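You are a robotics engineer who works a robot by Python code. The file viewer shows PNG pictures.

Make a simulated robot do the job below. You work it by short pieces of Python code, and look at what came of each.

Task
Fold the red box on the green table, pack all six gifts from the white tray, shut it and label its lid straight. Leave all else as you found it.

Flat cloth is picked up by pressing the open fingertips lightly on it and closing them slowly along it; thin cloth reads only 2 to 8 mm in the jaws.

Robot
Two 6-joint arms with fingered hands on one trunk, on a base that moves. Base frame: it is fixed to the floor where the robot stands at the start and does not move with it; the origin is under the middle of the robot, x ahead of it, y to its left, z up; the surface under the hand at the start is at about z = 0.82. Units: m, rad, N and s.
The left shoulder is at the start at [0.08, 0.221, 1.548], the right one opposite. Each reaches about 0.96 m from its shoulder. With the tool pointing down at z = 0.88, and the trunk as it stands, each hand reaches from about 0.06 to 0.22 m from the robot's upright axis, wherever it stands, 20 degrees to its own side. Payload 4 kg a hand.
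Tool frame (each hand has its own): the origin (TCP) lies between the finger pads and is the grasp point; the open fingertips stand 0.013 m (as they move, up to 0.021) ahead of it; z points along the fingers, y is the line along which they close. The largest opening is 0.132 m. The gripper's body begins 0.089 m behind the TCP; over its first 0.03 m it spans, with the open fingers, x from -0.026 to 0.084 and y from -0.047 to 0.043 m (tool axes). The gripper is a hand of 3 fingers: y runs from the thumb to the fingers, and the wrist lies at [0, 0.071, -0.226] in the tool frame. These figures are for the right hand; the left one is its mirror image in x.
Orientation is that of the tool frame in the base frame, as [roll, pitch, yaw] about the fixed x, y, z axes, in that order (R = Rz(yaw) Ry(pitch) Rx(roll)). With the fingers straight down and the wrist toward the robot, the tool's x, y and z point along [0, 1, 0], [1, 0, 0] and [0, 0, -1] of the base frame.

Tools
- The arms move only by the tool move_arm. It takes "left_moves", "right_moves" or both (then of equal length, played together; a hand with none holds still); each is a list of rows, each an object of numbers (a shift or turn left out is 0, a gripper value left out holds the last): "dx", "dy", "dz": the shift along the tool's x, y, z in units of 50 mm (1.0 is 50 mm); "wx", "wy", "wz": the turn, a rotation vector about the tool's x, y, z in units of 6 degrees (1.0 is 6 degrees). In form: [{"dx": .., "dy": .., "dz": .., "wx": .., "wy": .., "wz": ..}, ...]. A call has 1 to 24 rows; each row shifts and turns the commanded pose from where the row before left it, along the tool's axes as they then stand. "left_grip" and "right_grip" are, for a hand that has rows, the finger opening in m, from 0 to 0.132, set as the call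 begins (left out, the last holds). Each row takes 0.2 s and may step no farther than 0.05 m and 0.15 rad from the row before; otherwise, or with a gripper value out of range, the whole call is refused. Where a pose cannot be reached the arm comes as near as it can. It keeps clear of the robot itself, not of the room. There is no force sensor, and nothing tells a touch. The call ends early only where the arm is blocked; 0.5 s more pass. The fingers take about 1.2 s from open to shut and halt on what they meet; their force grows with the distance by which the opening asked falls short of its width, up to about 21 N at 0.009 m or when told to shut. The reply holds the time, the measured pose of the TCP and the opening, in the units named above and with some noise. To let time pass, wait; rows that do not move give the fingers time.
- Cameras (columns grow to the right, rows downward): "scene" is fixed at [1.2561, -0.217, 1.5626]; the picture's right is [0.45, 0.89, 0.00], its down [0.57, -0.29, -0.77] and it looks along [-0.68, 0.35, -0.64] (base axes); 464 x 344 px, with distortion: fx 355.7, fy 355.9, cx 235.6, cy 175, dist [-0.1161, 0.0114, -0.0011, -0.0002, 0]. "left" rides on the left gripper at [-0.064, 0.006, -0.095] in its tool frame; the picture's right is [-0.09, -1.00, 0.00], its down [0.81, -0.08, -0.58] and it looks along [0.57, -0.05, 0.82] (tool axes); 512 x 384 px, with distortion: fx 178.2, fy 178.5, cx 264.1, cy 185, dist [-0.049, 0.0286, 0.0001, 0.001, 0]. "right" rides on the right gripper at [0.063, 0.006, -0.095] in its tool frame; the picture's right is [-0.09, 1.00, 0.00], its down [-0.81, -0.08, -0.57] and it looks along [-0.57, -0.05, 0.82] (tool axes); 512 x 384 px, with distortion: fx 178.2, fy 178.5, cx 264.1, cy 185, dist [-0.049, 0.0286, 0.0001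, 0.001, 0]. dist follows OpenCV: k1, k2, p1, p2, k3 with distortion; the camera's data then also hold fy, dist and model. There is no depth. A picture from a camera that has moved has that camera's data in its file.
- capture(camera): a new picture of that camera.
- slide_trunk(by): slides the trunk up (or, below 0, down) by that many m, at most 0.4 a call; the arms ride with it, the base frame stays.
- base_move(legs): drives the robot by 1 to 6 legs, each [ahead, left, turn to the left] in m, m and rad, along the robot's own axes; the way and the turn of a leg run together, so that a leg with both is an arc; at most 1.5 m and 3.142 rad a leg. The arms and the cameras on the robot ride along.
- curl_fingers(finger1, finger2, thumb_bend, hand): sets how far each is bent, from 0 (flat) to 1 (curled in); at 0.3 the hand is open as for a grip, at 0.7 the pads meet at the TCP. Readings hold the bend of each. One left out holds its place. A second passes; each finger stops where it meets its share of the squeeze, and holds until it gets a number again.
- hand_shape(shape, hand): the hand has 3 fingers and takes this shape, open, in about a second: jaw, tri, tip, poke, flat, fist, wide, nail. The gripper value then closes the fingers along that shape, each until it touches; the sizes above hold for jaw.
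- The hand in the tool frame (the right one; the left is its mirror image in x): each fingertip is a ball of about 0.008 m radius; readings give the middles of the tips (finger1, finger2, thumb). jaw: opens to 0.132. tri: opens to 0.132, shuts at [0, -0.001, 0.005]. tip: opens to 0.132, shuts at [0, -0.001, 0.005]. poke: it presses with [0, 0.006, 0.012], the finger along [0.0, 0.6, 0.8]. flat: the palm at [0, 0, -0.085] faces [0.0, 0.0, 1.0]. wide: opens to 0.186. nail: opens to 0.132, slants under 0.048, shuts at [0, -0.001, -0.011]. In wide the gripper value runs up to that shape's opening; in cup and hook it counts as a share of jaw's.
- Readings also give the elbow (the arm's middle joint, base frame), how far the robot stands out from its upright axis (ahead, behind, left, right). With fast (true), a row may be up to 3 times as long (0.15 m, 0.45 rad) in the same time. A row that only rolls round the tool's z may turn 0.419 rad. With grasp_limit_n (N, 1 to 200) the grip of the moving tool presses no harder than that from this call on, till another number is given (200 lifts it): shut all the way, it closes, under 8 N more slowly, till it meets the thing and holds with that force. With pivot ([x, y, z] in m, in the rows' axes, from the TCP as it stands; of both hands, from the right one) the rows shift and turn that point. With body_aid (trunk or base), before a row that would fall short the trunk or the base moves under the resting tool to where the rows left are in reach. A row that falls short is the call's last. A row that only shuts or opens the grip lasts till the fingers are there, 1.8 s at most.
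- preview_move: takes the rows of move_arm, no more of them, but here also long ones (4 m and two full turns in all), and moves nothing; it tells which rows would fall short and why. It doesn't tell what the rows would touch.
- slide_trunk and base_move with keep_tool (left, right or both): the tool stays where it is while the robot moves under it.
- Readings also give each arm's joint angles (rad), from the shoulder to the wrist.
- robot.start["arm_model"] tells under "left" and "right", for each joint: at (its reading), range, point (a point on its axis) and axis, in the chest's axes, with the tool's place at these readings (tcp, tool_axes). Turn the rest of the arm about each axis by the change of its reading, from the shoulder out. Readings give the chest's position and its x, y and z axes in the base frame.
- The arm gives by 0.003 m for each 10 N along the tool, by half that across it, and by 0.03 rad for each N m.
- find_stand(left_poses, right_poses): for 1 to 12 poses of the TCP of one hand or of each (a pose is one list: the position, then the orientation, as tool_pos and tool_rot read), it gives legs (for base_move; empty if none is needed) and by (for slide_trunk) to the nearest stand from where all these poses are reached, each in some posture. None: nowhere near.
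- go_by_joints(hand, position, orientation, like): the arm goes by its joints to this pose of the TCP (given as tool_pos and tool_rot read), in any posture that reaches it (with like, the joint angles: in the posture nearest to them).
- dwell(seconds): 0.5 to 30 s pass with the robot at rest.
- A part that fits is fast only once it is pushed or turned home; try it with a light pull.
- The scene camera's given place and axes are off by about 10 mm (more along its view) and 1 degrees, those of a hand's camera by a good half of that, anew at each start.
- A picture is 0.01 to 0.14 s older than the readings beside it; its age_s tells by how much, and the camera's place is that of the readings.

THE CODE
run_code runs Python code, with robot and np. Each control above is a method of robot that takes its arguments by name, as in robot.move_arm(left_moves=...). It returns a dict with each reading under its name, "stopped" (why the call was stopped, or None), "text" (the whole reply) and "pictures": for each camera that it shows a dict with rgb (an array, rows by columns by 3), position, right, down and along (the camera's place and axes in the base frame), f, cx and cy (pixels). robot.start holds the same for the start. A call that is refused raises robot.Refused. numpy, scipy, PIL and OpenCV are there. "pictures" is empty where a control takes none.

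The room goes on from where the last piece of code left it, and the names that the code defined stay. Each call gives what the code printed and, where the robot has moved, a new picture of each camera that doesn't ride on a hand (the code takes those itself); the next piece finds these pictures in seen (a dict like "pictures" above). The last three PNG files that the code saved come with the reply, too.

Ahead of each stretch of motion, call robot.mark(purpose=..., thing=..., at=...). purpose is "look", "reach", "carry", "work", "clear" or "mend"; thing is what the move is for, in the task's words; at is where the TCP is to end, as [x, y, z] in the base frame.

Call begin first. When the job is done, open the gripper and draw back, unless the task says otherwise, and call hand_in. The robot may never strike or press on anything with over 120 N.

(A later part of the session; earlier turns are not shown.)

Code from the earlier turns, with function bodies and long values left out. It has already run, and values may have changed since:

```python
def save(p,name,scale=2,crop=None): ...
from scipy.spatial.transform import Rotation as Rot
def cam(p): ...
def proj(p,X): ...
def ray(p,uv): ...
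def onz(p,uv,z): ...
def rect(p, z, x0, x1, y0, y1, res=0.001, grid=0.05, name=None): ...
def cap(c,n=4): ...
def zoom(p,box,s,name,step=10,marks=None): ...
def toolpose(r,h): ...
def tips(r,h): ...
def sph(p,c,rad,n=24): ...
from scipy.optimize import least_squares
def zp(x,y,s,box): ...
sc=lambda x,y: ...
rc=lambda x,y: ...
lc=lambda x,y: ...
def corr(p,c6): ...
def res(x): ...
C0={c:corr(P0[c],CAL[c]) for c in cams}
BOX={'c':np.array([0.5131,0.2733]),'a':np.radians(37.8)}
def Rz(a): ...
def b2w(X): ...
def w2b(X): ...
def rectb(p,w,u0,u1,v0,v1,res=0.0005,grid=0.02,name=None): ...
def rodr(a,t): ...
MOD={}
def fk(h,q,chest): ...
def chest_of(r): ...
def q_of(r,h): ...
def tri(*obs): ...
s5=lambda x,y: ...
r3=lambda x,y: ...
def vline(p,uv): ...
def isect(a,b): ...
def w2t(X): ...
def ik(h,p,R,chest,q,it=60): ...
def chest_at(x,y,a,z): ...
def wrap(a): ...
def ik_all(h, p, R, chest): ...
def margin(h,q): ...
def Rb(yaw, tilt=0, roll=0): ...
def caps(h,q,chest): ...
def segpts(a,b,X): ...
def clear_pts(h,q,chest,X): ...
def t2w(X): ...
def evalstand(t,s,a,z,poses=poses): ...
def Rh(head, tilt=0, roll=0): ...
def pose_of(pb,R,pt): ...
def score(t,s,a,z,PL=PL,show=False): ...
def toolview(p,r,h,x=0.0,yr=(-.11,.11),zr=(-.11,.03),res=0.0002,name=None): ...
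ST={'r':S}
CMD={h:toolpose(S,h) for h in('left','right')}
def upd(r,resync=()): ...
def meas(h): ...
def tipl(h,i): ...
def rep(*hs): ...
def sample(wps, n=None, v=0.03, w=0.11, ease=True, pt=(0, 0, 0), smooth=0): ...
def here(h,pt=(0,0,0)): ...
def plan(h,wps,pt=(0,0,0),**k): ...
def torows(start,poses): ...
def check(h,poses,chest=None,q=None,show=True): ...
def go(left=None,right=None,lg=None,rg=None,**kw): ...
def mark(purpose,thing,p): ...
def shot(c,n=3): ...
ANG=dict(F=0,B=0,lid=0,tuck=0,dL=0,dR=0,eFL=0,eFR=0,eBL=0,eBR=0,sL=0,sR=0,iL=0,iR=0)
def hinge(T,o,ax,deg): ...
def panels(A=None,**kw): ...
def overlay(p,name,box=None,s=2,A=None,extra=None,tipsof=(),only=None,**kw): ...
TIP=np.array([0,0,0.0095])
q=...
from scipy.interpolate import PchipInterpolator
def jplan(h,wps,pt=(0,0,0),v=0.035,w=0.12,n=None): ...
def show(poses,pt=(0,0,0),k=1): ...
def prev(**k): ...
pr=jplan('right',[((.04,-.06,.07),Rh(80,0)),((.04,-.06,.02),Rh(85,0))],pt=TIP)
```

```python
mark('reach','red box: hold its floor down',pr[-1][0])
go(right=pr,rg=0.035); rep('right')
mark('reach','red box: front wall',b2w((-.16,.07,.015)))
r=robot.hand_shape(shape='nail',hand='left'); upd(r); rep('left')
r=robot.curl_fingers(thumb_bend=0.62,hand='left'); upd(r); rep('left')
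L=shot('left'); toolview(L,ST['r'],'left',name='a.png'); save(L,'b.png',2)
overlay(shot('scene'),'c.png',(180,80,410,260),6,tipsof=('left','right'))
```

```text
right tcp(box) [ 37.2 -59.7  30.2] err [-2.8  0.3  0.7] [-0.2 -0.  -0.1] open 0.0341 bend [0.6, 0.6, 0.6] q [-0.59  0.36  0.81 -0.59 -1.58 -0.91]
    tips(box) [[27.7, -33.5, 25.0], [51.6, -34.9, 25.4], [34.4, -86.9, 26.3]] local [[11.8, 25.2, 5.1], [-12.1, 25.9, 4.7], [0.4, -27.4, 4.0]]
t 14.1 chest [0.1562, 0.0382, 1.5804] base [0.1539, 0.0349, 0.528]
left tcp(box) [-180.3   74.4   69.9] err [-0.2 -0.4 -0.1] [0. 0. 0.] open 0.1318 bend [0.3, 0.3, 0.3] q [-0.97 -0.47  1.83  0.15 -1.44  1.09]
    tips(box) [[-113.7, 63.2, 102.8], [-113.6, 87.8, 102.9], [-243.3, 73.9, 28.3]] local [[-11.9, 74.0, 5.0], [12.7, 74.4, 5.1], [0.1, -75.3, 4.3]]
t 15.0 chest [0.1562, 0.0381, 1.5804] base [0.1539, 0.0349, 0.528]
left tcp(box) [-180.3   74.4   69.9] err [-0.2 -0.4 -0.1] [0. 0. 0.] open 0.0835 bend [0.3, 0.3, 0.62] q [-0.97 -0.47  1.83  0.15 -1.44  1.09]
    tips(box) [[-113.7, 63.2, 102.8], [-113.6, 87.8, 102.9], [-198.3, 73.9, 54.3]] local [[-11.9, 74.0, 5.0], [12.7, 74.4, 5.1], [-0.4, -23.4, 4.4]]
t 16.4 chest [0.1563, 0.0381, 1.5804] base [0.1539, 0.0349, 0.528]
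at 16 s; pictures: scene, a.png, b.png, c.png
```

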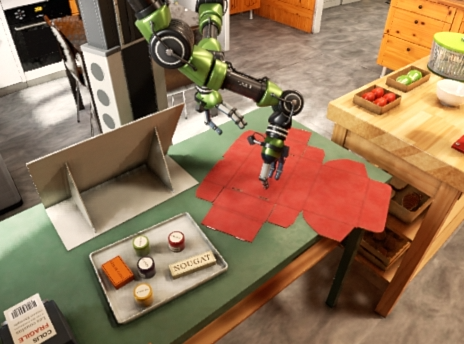

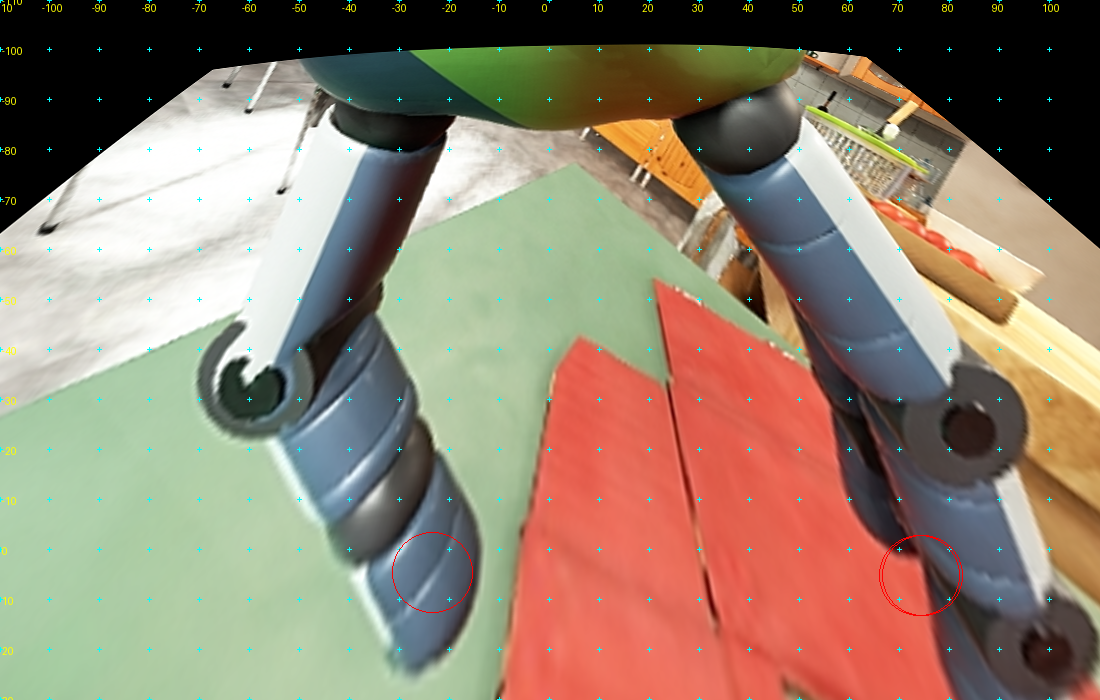

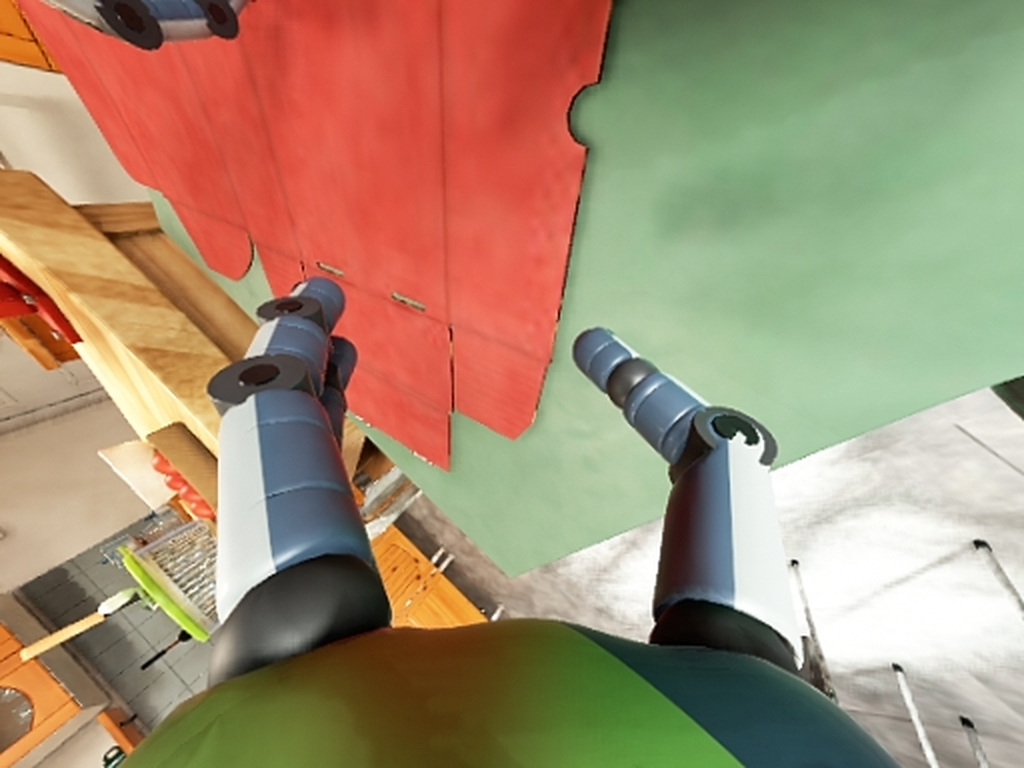

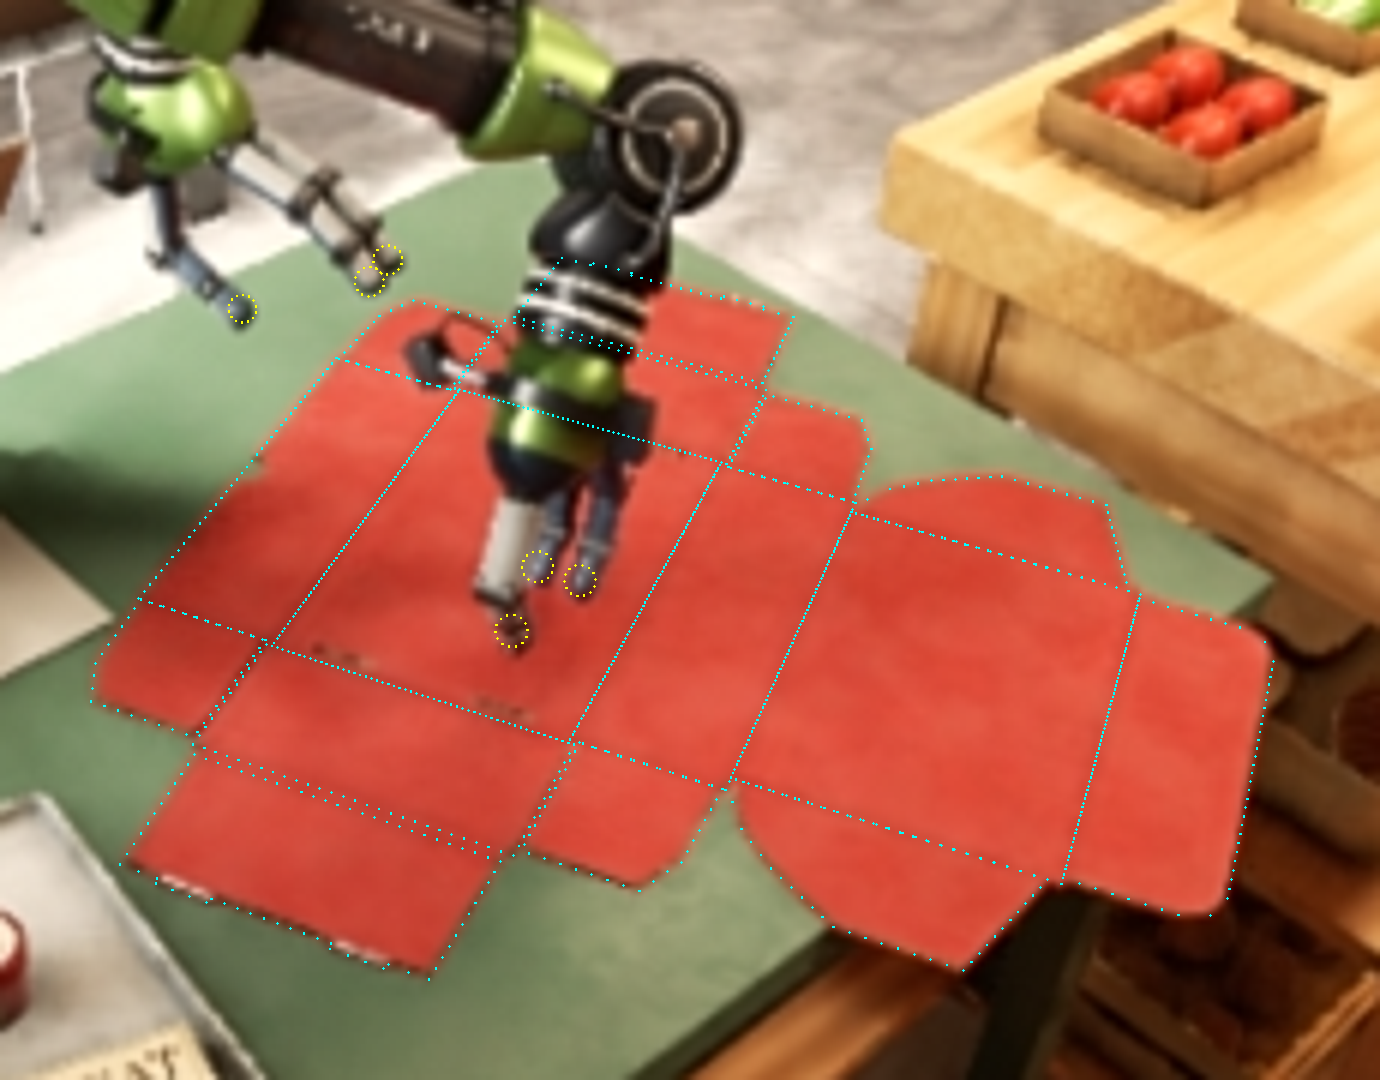

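```python
TH=np.array([0,-0.0234,0.0044])
mark('reach','red box: front wall',b2w((-.16,.07,.022)))
pl=plan('left',[((-.178,.07,.012),Rh(0,32))],pt=TH,n=5)
p0=w2b(CMD['right'][0])
pr=plan('right',[((p0[0],p0[1],.0105),CMD['right'][1])],n=5)
go(left=pl,right=pr); rep()
```

```text
left tcp(box) [-162.9   66.9   28.2] err [-2.4 -3.1  0.1] [0.2 0.3 0.1] open 0.0823 bend [0.3, 0.3, 0.62] q [-0.92 -0.4   1.65  0.13 -1.33  1.02]
    tips(box) [[-97.3, 55.0, 62.8], [-97.0, 79.6, 63.0], [-179.7, 66.7, 13.0]] local [[-11.9, 74.0, 5.0], [12.7, 74.4, 5.1], [-0.2, -22.3, 4.1]]
right tcp(box) [ 38.9 -61.2  18. ] err [-1.1 -1.2  7.5] [-0.1 -0.2 -0.1] open 0.0359 bend [0.6, 0.6, 0.59] q [-0.58  0.4   0.7  -0.59 -1.52 -0.87]
    tips(box) [[29.4, -35.1, 12.8], [53.3, -36.5, 13.3], [36.1, -88.5, 14.0]] local [[11.8, 25.2, 5.1], [-12.1, 25.9, 4.7], [0.4, -27.4, 4.0]]
t 18.2 chest [0.1531, 0.0371, 1.5796] base [0.1539, 0.0348, 0.528]
at 18 s; pictures: scene
```

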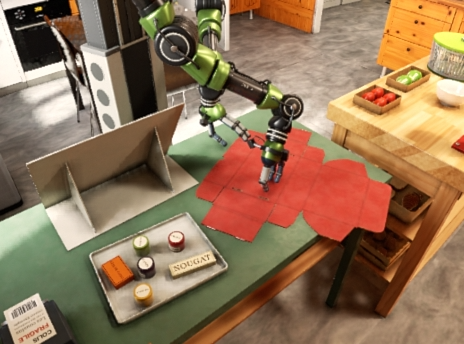

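```python
mark('work','red box: hold its floor down',CMD['right'][0]+[0,0,.0035])
go(right=[(CMD['right'][0]+[0,0,.0035],CMD['right'][1])]); rep()
L=shot('left'); overlay(L,'a.png',(200,90,400,240),6,tipsof=('left',))
R=shot('right'); overlay(R,'b.png',(100,0,450,260),4,tipsof=('right',))
overlay(shot('scene'),'c.png',(190,100,310,210),10,tipsof=('left','right'))
```

```text
left tcp(box) [-160.9   67.1   28.9] err [-0.5 -2.9  0.8] [ 0.3 -0.1  0.1] open 0.0823 bend [0.3, 0.3, 0.62] q [-0.93 -0.4   1.65  0.12 -1.33  1.03]
    tips(box) [[-95.6, 55.1, 63.9], [-95.2, 79.7, 64.1], [-177.7, 67.0, 13.6]] local [[-11.9, 74.0, 5.0], [12.7, 74.4, 5.1], [-0.2, -22.3, 4.1]]
right tcp(box) [ 37.5 -61.8  19. ] err [-2.5 -1.8  5. ] [-0.1 -0.2 -0.1] open 0.0325 bend [0.6, 0.6, 0.6] q [-0.58  0.39  0.72 -0.59 -1.53 -0.88]
    tips(box) [[28.0, -35.6, 13.8], [51.9, -37.0, 14.3], [35.5, -87.5, 13.4]] local [[11.8, 25.2, 5.1], [-12.1, 25.9, 4.7], [-0.3, -25.8, 5.6]]
t 19.1 chest [0.1557, 0.0376, 1.5803] base [0.154, 0.0349, 0.528]
at 19 s; pictures: scene, a.png, b.png, c.png
```

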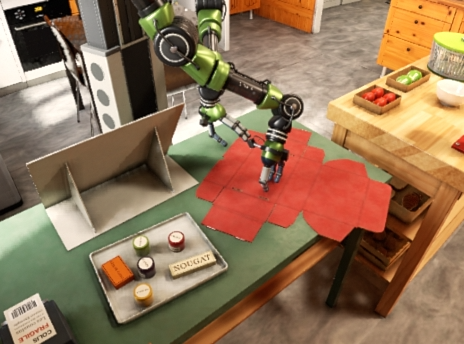

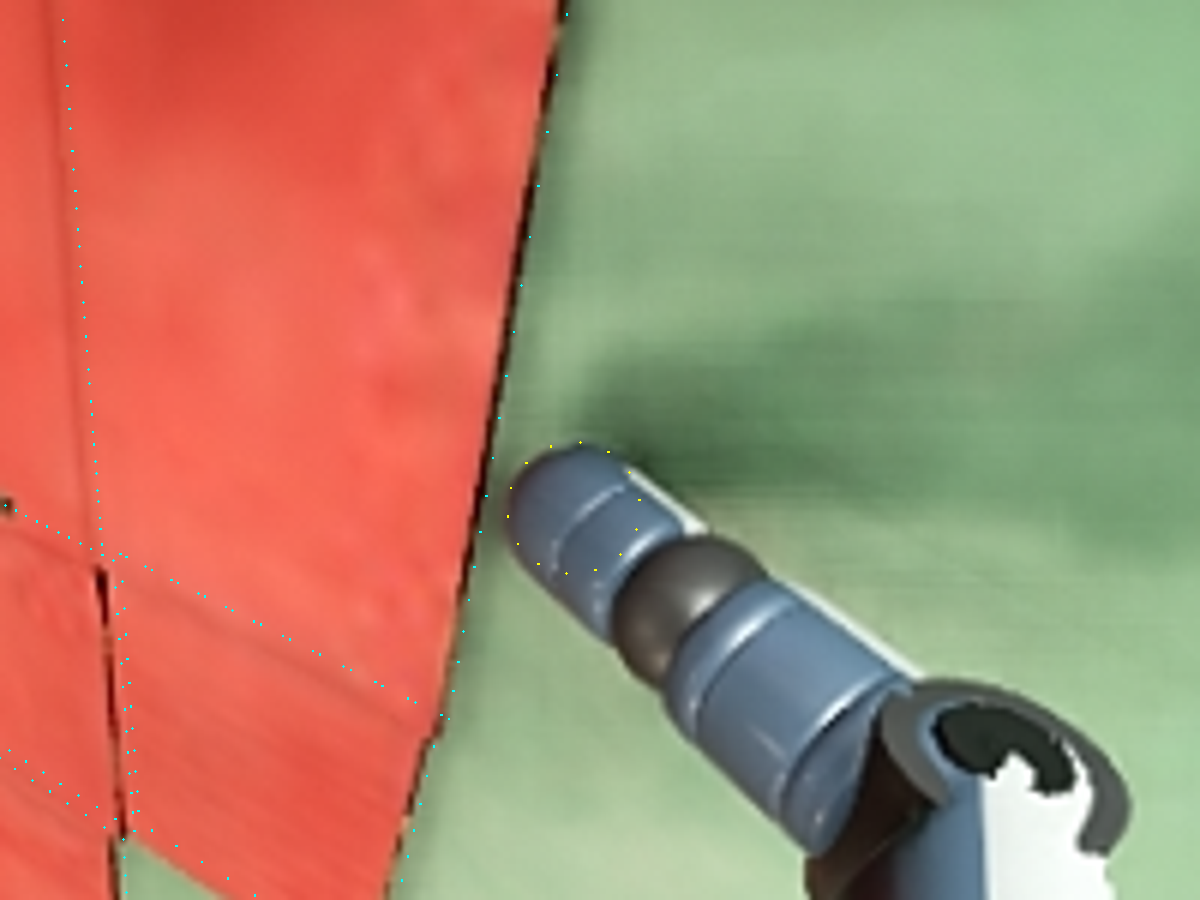

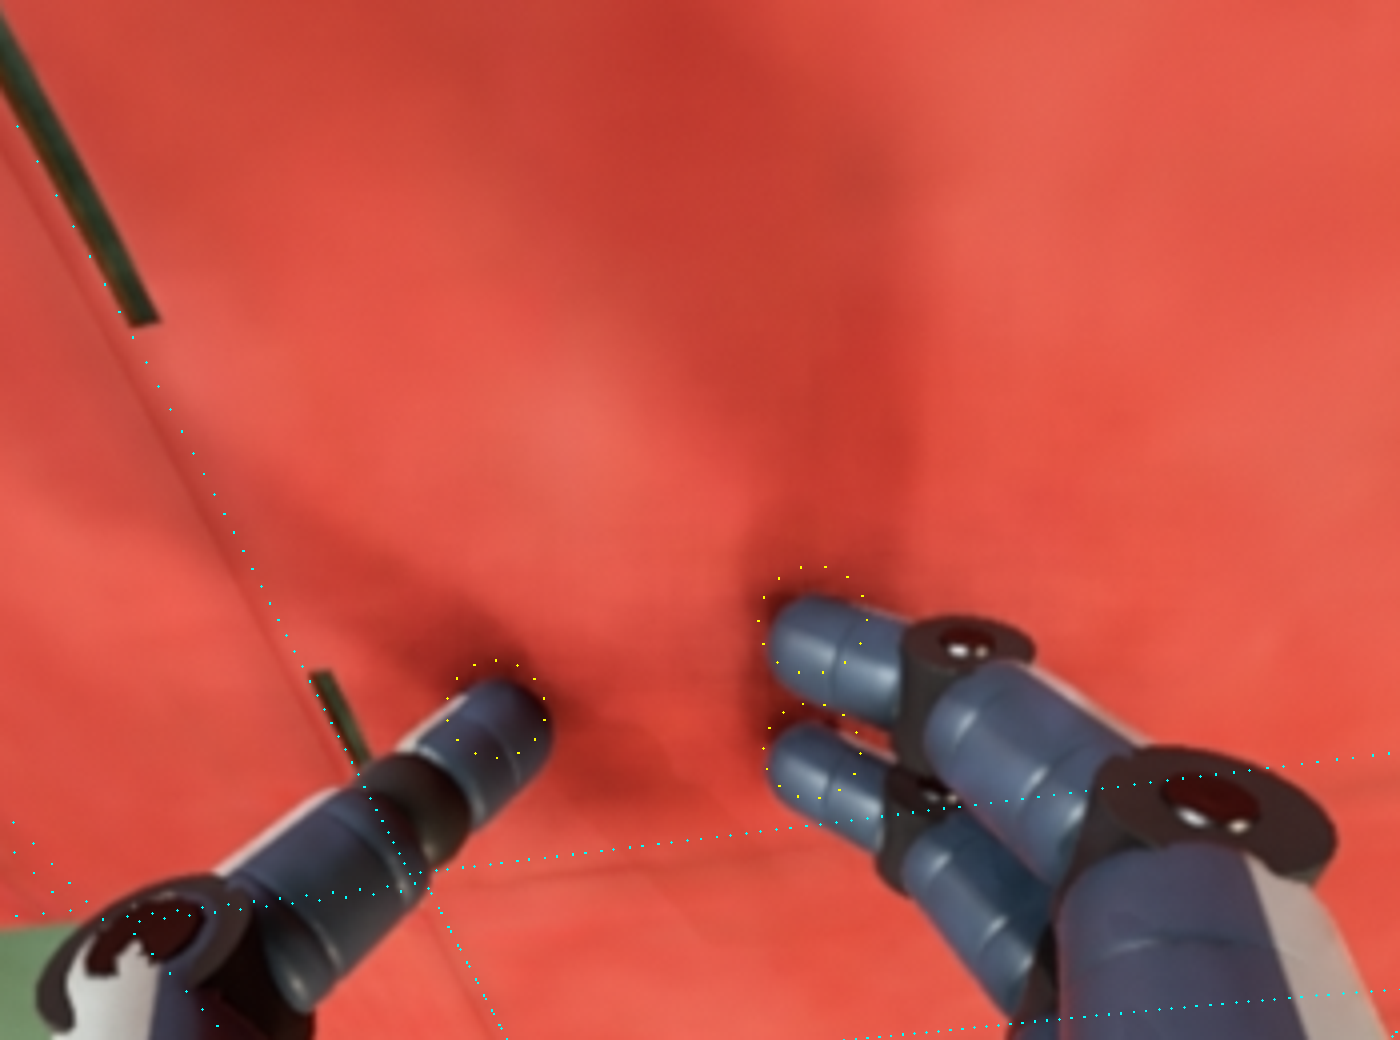

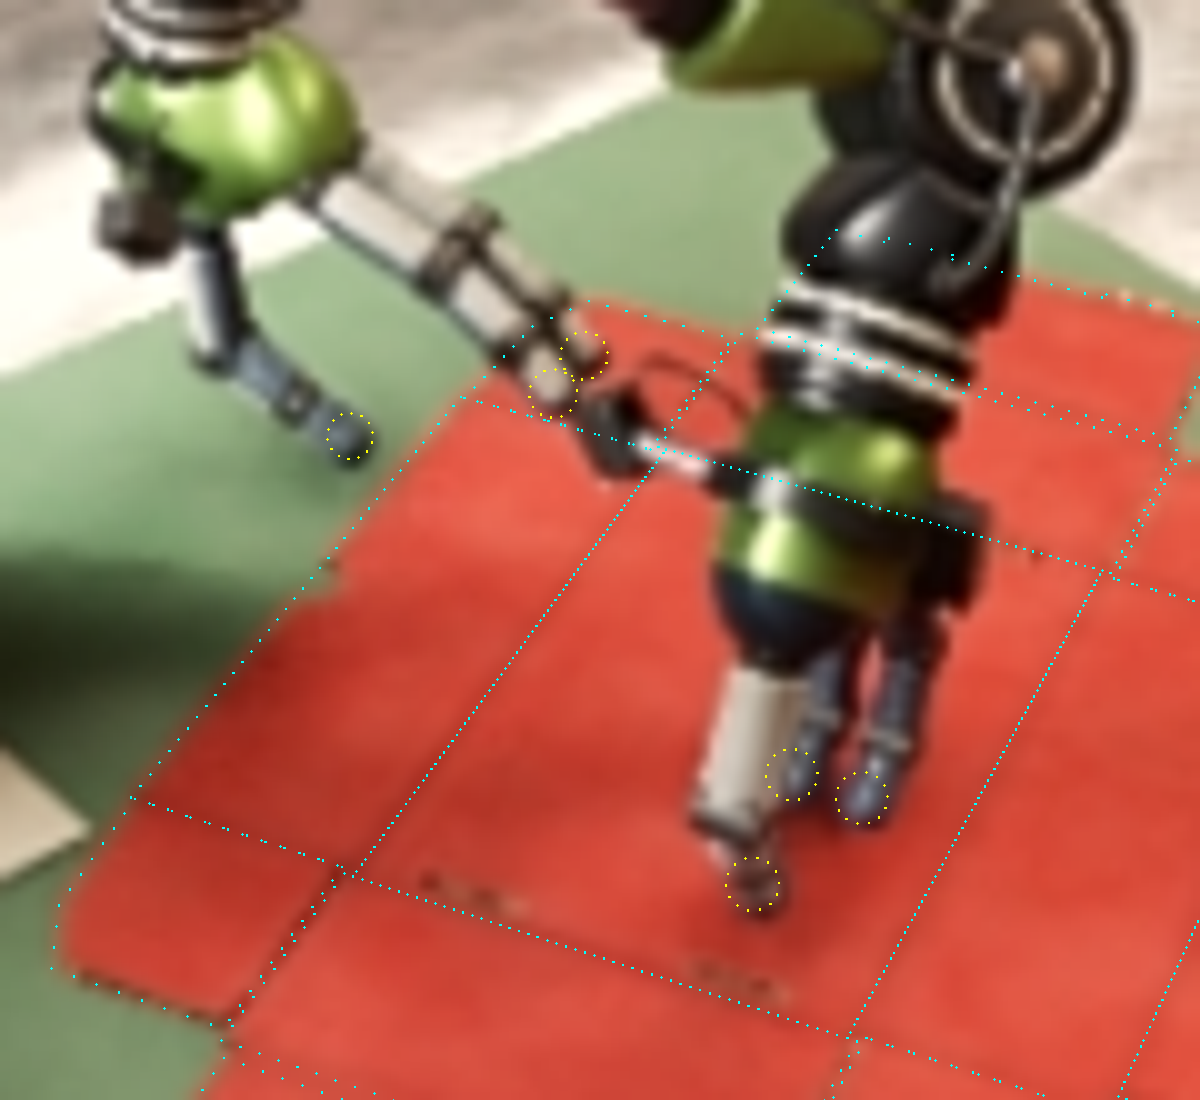

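```python
mark('reach','red box: front wall',b2w((-.157,.07,.024)))
pl=plan('left',[((-.174,.07,.0075),Rh(0,32))],pt=TH,n=2)
go(left=pl); rep()
L=shot('left'); overlay(L,'a.png',(200,90,400,240),6,tipsof=('left',))
```

```text
left tcp(box) [-157.5   69.3   24.9] err [-1.  -0.7  1.3] [ 0.2  0.1 -0. ] open 0.0814 bend [0.3, 0.3, 0.62] q [-0.91 -0.39  1.64  0.12 -1.32  1.01]
    tips(box) [[-92.1, 57.2, 59.8], [-91.7, 81.8, 60.0], [-174.3, 69.1, 9.6]] local [[-11.9, 74.0, 5.0], [12.7, 74.4, 5.1], [-0.2, -22.3, 4.1]]
right tcp(box) [ 37.4 -61.9  18.8] err [-2.6 -1.9  4.8] [ 0.1 -0.2 -0. ] open 0.034 bend [0.6, 0.6, 0.59] q [-0.58  0.39  0.73 -0.58 -1.53 -0.88]
    tips(box) [[27.9, -35.8, 13.7], [51.7, -37.2, 14.2], [35.3, -87.6, 14.6]] local [[11.8, 25.2, 5.1], [-12.1, 25.9, 4.7], [-0.2, -25.8, 4.2]]
t 20.3 chest [0.1557, 0.0376, 1.5804] base [0.1539, 0.0349, 0.528]
at 20 s; pictures: scene, a.png
```

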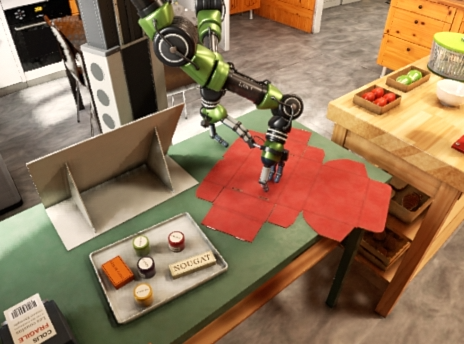

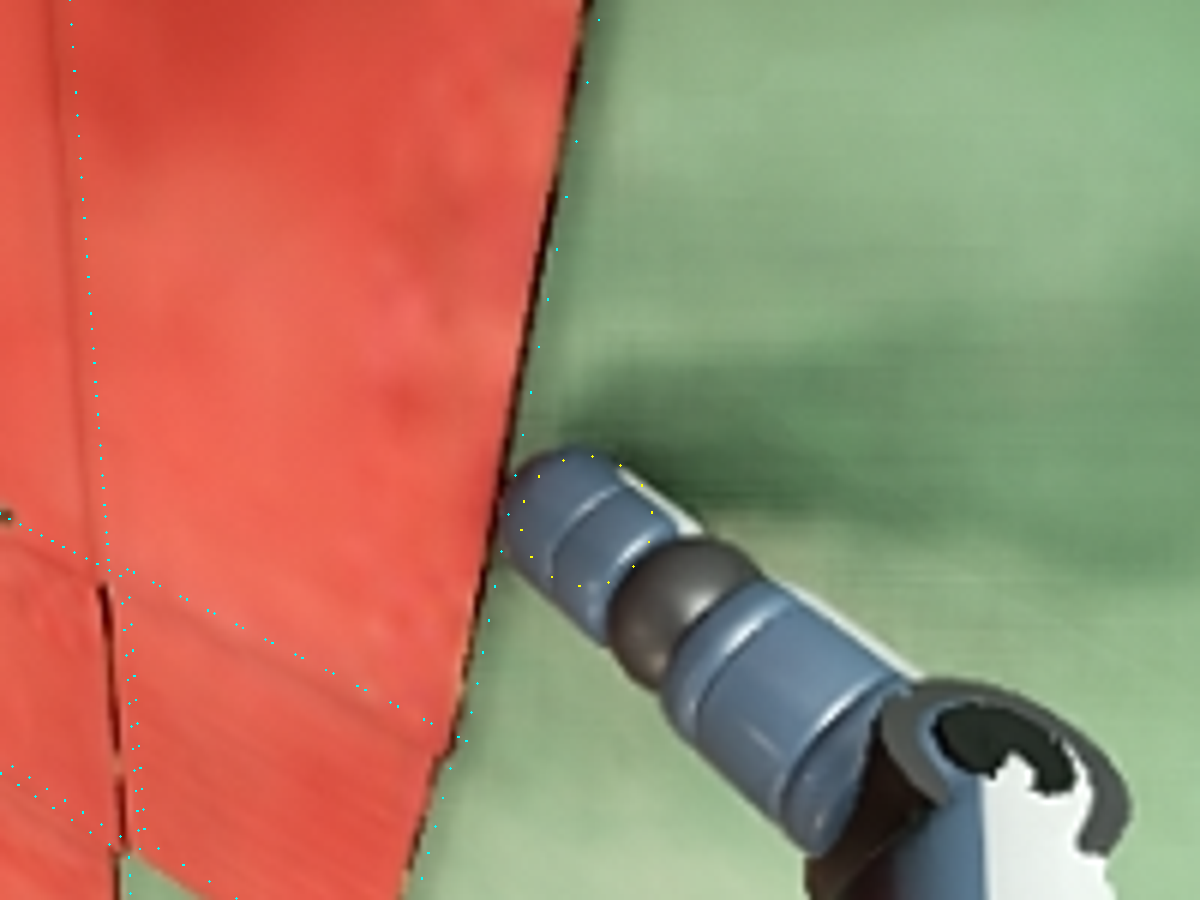

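```python
mark('work','red box: front wall',b2w((-.135,.07,.022)))
pl=plan('left',[((-.170,.07,.0062),Rh(0,32)),((-.153,.07,.0062),Rh(0,32))],pt=TH,n=5,ease=False)
go(left=pl); rep()
L=shot('left'); overlay(L,'a.png',(200,90,400,240),6,tipsof=('left',))
overlay(shot('scene'),'c.png',(190,100,310,210),10,tipsof=('left','right'))
```

```text
left tcp(box) [-139.1   68.2   25.7] err [-3.6 -1.8  3.4] [0.3 0.5 0. ] open 0.081 bend [0.3, 0.3, 0.63] q [-0.83 -0.37  1.62  0.12 -1.35  0.93]
    tips(box) [[-73.4, 56.1, 60.1], [-73.1, 80.7, 60.3], [-154.3, 66.7, 10.5]] local [[-11.9, 74.0, 5.0], [12.7, 74.4, 5.1], [-1.5, -20.9, 5.0]]
right tcp(box) [ 37.8 -61.6  18.7] err [-2.2 -1.6  4.7] [-0.1 -0.3 -0.1] open 0.0339 bend [0.6, 0.6, 0.59] q [-0.58  0.39  0.72 -0.59 -1.52 -0.88]
    tips(box) [[28.3, -35.5, 13.5], [52.2, -36.9, 14.0], [35.4, -88.7, 15.0]] local [[11.8, 25.2, 5.1], [-12.1, 25.9, 4.7], [0.1, -27.2, 3.7]]
t 22.1 chest [0.1537, 0.0383, 1.5801] base [0.1539, 0.0348, 0.528]
at 22 s; pictures: scene, a.png, c.png
```

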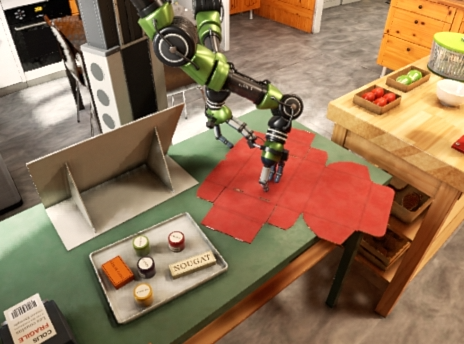

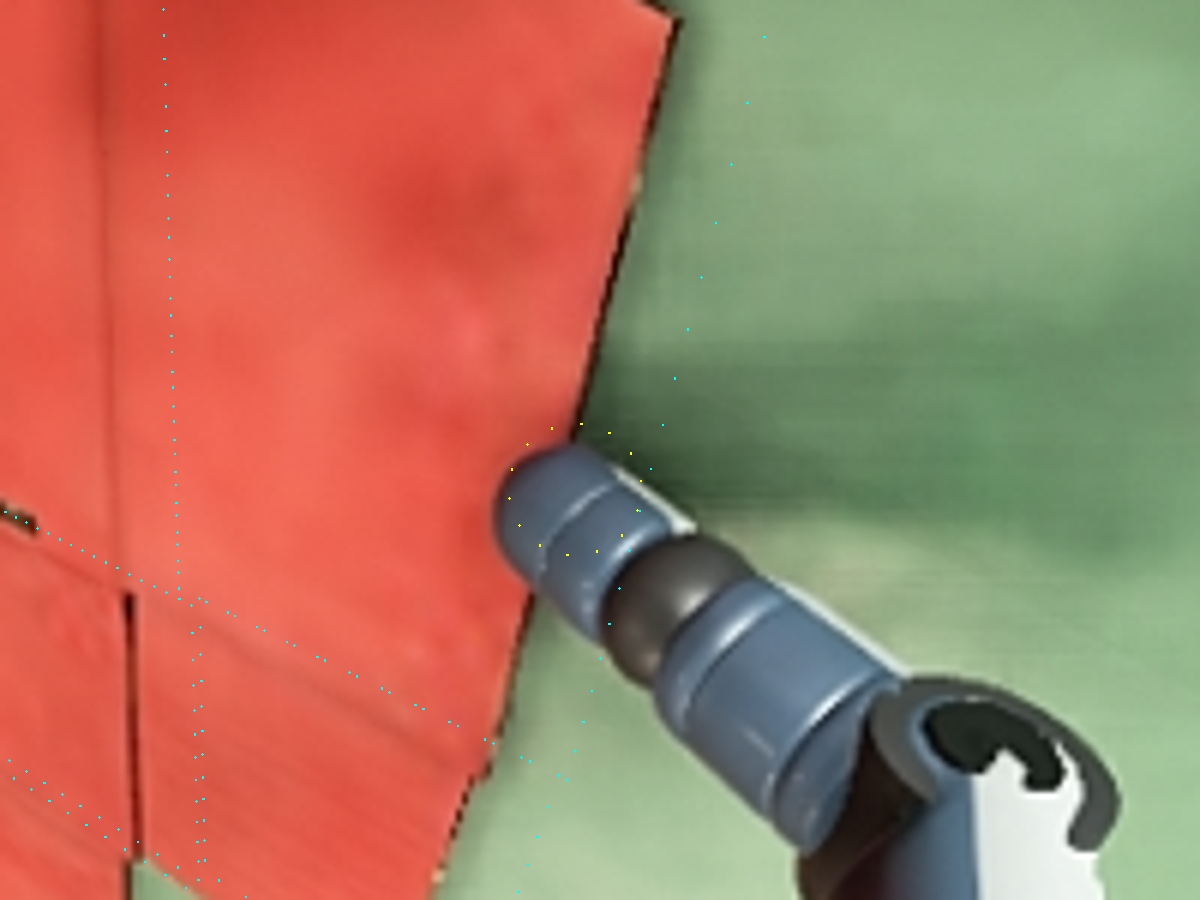

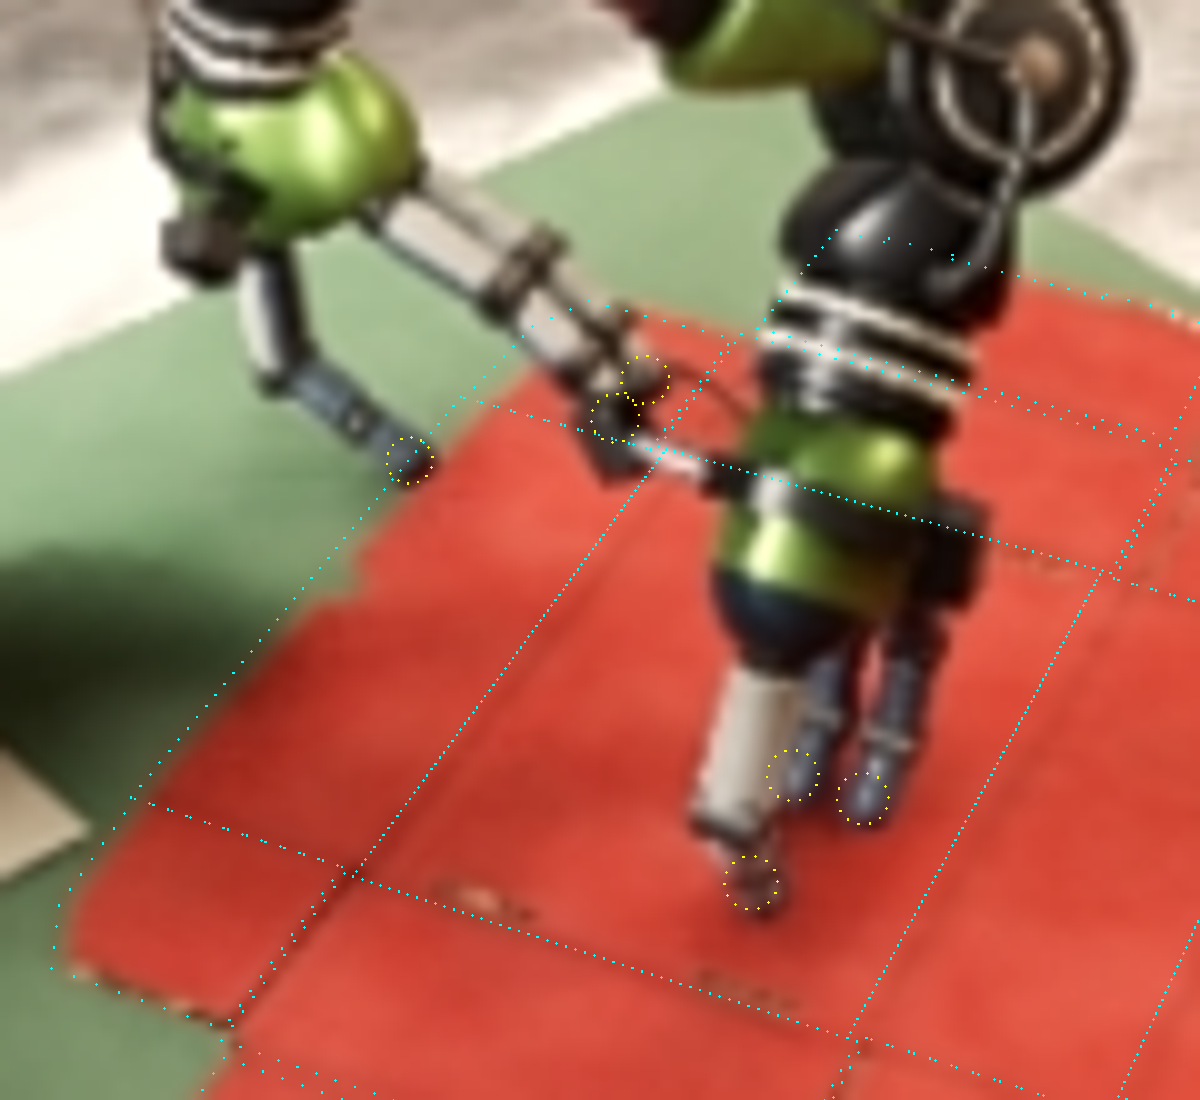

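```python
mark('work','red box: front wall',b2w((-.131,.07,.037)))
pl=plan('left',[((-.152,.07,.012),Rh(0,32)),((-.149,.07,.021),Rh(0,32))],pt=TH,n=4,ease=False)
go(left=pl); rep()
L=shot('left'); overlay(L,'a.png',(200,90,400,240),6,tipsof=('left',))
SC=shot('scene');overlay(SC,'c.png',(180,80,410,260),6,tipsof=('left','right'))
```

```text
left tcp(box) [-132.2   67.3   38.4] err [-0.8 -2.7  1.3] [ 0.3 -0.1  0. ] open 0.0809 bend [0.3, 0.3, 0.63] q [-0.82 -0.37  1.66  0.11 -1.38  0.92]
    tips(box) [[-66.9, 55.2, 73.4], [-66.5, 79.8, 73.7], [-147.3, 65.8, 23.0]] local [[-11.9, 74.0, 5.0], [12.7, 74.4, 5.1], [-1.5, -20.9, 5.0]]
right tcp(box) [ 38.  -62.   18.6] err [-2.  -2.   4.6] [-0.1 -0.2 -0.1] open 0.035 bend [0.6, 0.59, 0.59] q [-0.58  0.39  0.72 -0.59 -1.53 -0.88]
    tips(box) [[28.4, -35.8, 13.4], [52.3, -37.3, 13.9], [35.4, -88.8, 14.6]] local [[11.8, 25.2, 5.1], [-12.1, 25.9, 4.7], [0.2, -26.9, 4.0]]
t 23.4 chest [0.1551, 0.0385, 1.5797] base [0.154, 0.0349, 0.528]
at 23 s; pictures: scene, a.png, c.png
```

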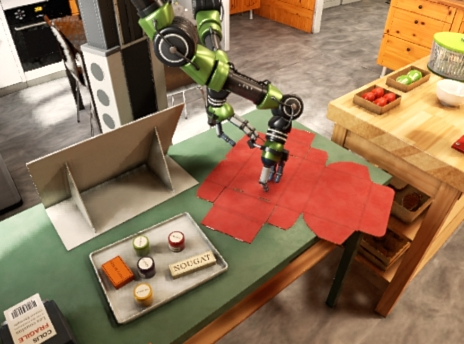

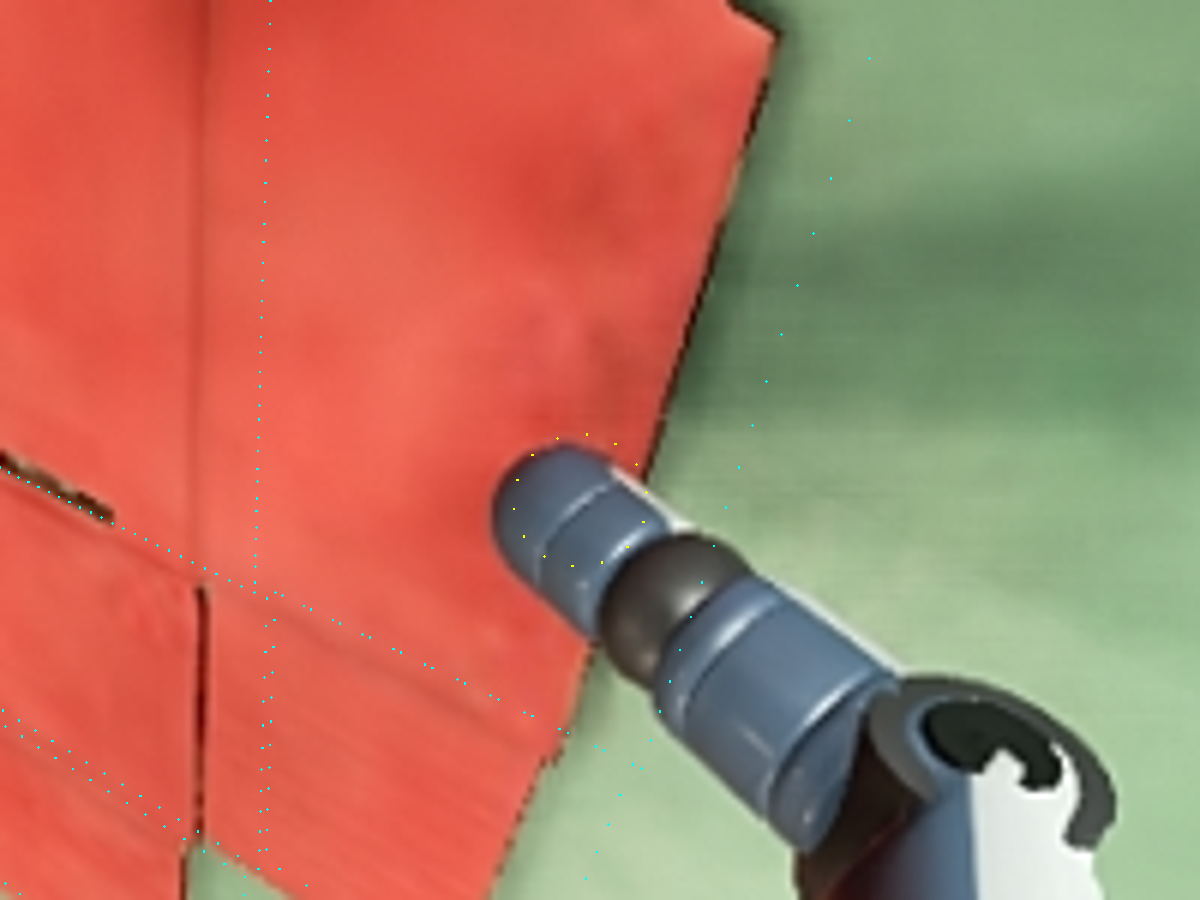

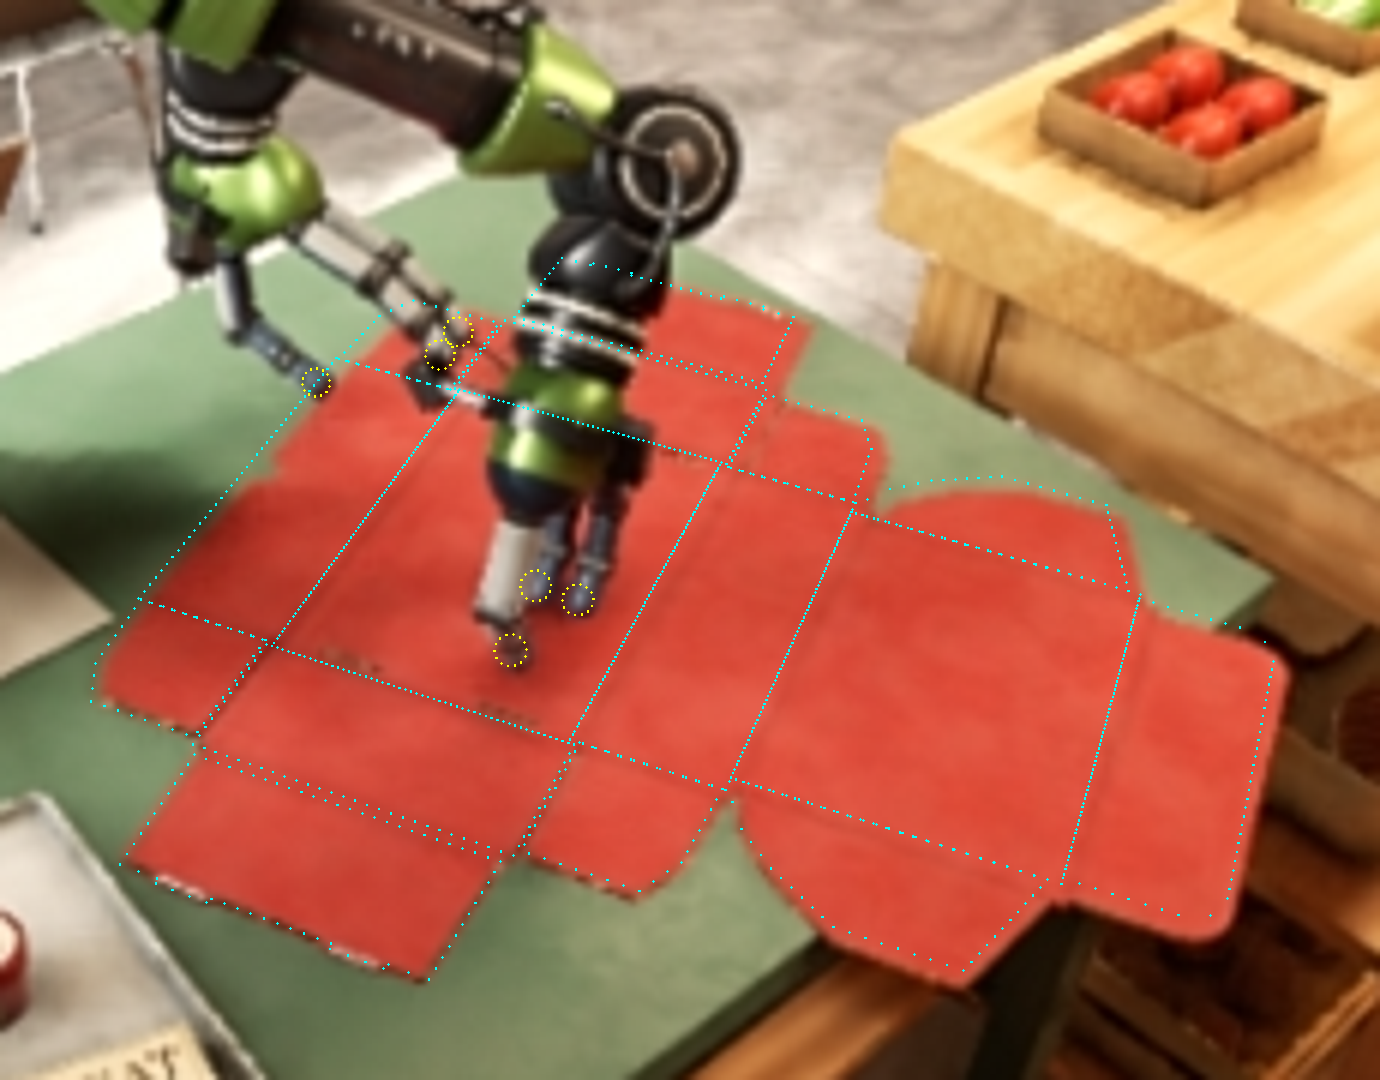

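```python
from scipy.ndimage import map_coordinates,gaussian_filter
def redness(p):
    I=p['rgb'].astype(float); return (I[...,0]-I[...,1])/(I.sum(2)/3+20)
def outline_flat():
    Q=panels(A={k:0 for k in ANG}); segs=[]
    def add(n,idx):
        for i in idx: segs.append((n,Q[n][i],Q[n][(i+1)%len(Q[n])]))
    for m in'LR':
        add('i'+m,[0,1,5,9,10]); add('eF'+m,[2,3,4]); add('eB'+m,[2,3]); add('d'+m,[3,4,5])
    add('F',[1]); add('tuck',[0,3,6]); return segs,Q
def fit_flat(p,skip=()):
    segs,Q=outline_flat(); X=[];N=[]
    for n,a,b in segs:
        if n in skip: continue
        d=b-a;L=np.linalg.norm(d);nn=np.array([d[1],-d[0],0])/L
        if nn@((a+b)/2-Q[n].mean(0))<0: nn=-nn
        for t in np.linspace(.15,.85,max(2,int(L/.008))): X.append(a+t*d);N.append(nn)
    X=np.array(X);N=np.array(N); Rn=redness(p)
    for rng in(.016,.008,.005):
        s=np.linspace(-rng,rng,41); uv=proj(p,b2w(X[:,None]+s[None,:,None]*N[:,None]))
        V=map_coordinates(Rn,[uv[...,1],uv[...,0]],order=1,cval=np.nan); G=-np.gradient(V,axis=1); G=np.nan_to_num(G,nan=-9)
        k=G.argmax(1); ok=(V[:,0]>.6)&(V[:,-1]<.3)&(k>0)&(k<40)
        W=np.clip(G,0,None)**3; off=(W*s).sum(1)/(W.sum(1)+1e-12)
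        A=np.c_[N[:,0],N[:,1],X[:,0]*N[:,1]-X[:,1]*N[:,0]][ok]
        sol=least_squares(lambda x:A@x-off[ok],np.zeros(3),loss='soft_l1',f_scale=.0007); d=sol.x
        BOX['c']=b2w([d[0],d[1],0])[:2]; BOX['a']+=d[2]; print(ok.sum(),np.round(d*[1000,1000,57.3],2),np.round(np.std(sol.fun)*1000,2))
B0=dict(BOX); fit_flat(C0['scene']); B0s=dict(BOX); print(B0,B0s)
fit_flat(SC); print(BOX,np.degrees(BOX['a']))
overlay(SC,'c.png',(180,80,410,260),6,tipsof=('left','right'))
for dz in(0,.005,.015):
    print(robot.preview_move(right_moves=[{'dz':dz/.05}])['text'])
print(b2w([0,0,0]),CMD['right'][0],meas('right')[0])
```

```text
161 [ 0.36  0.98 -0.01] 2.45
149 [-0.26  0.    0.01] 0.91
132 [ 0.02 -0.08 -0.03] 0.66
{'c': array([0.5137, 0.2725]), 'a': np.float64(0.6597344572538565)} {'c': array([0.5133, 0.2733]), 'a': np.float64(0.6592146127472599)}
145 [ 6.98 -2.   -1.48] 1.68
144 [ 0.14 -0.27 -0.07] 1.04
132 [-0.02 -0.21  0.  ] 0.66
{'c': array([0.5204, 0.2757]), 'a': np.float64(0.6320896439101159)} 36.216068869976716
every row is in reach
right fingertips at the last pose, as now bent (base frame): [[0.558, 0.262, 0.83], [0.578, 0.275, 0.83], [0.596, 0.225, 0.831]]
every row is in reach
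right fingertips at the last pose, as now bent (base frame): [[0.558, 0.262, 0.825], [0.578, 0.275, 0.825], [0.596, 0.225, 0.826]]
every row is in reach
right fingertips at the last pose, as now bent (base frame): [[0.558, 0.262, 0.815], [0.578, 0.275, 0.815], [0.596, 0.225, 0.816]]
[0.5204 0.2757 0.8193] [0.5821 0.2496 0.8333] [0.5817 0.2468 0.8379]
at 23 s; pictures: scene, c.png
```

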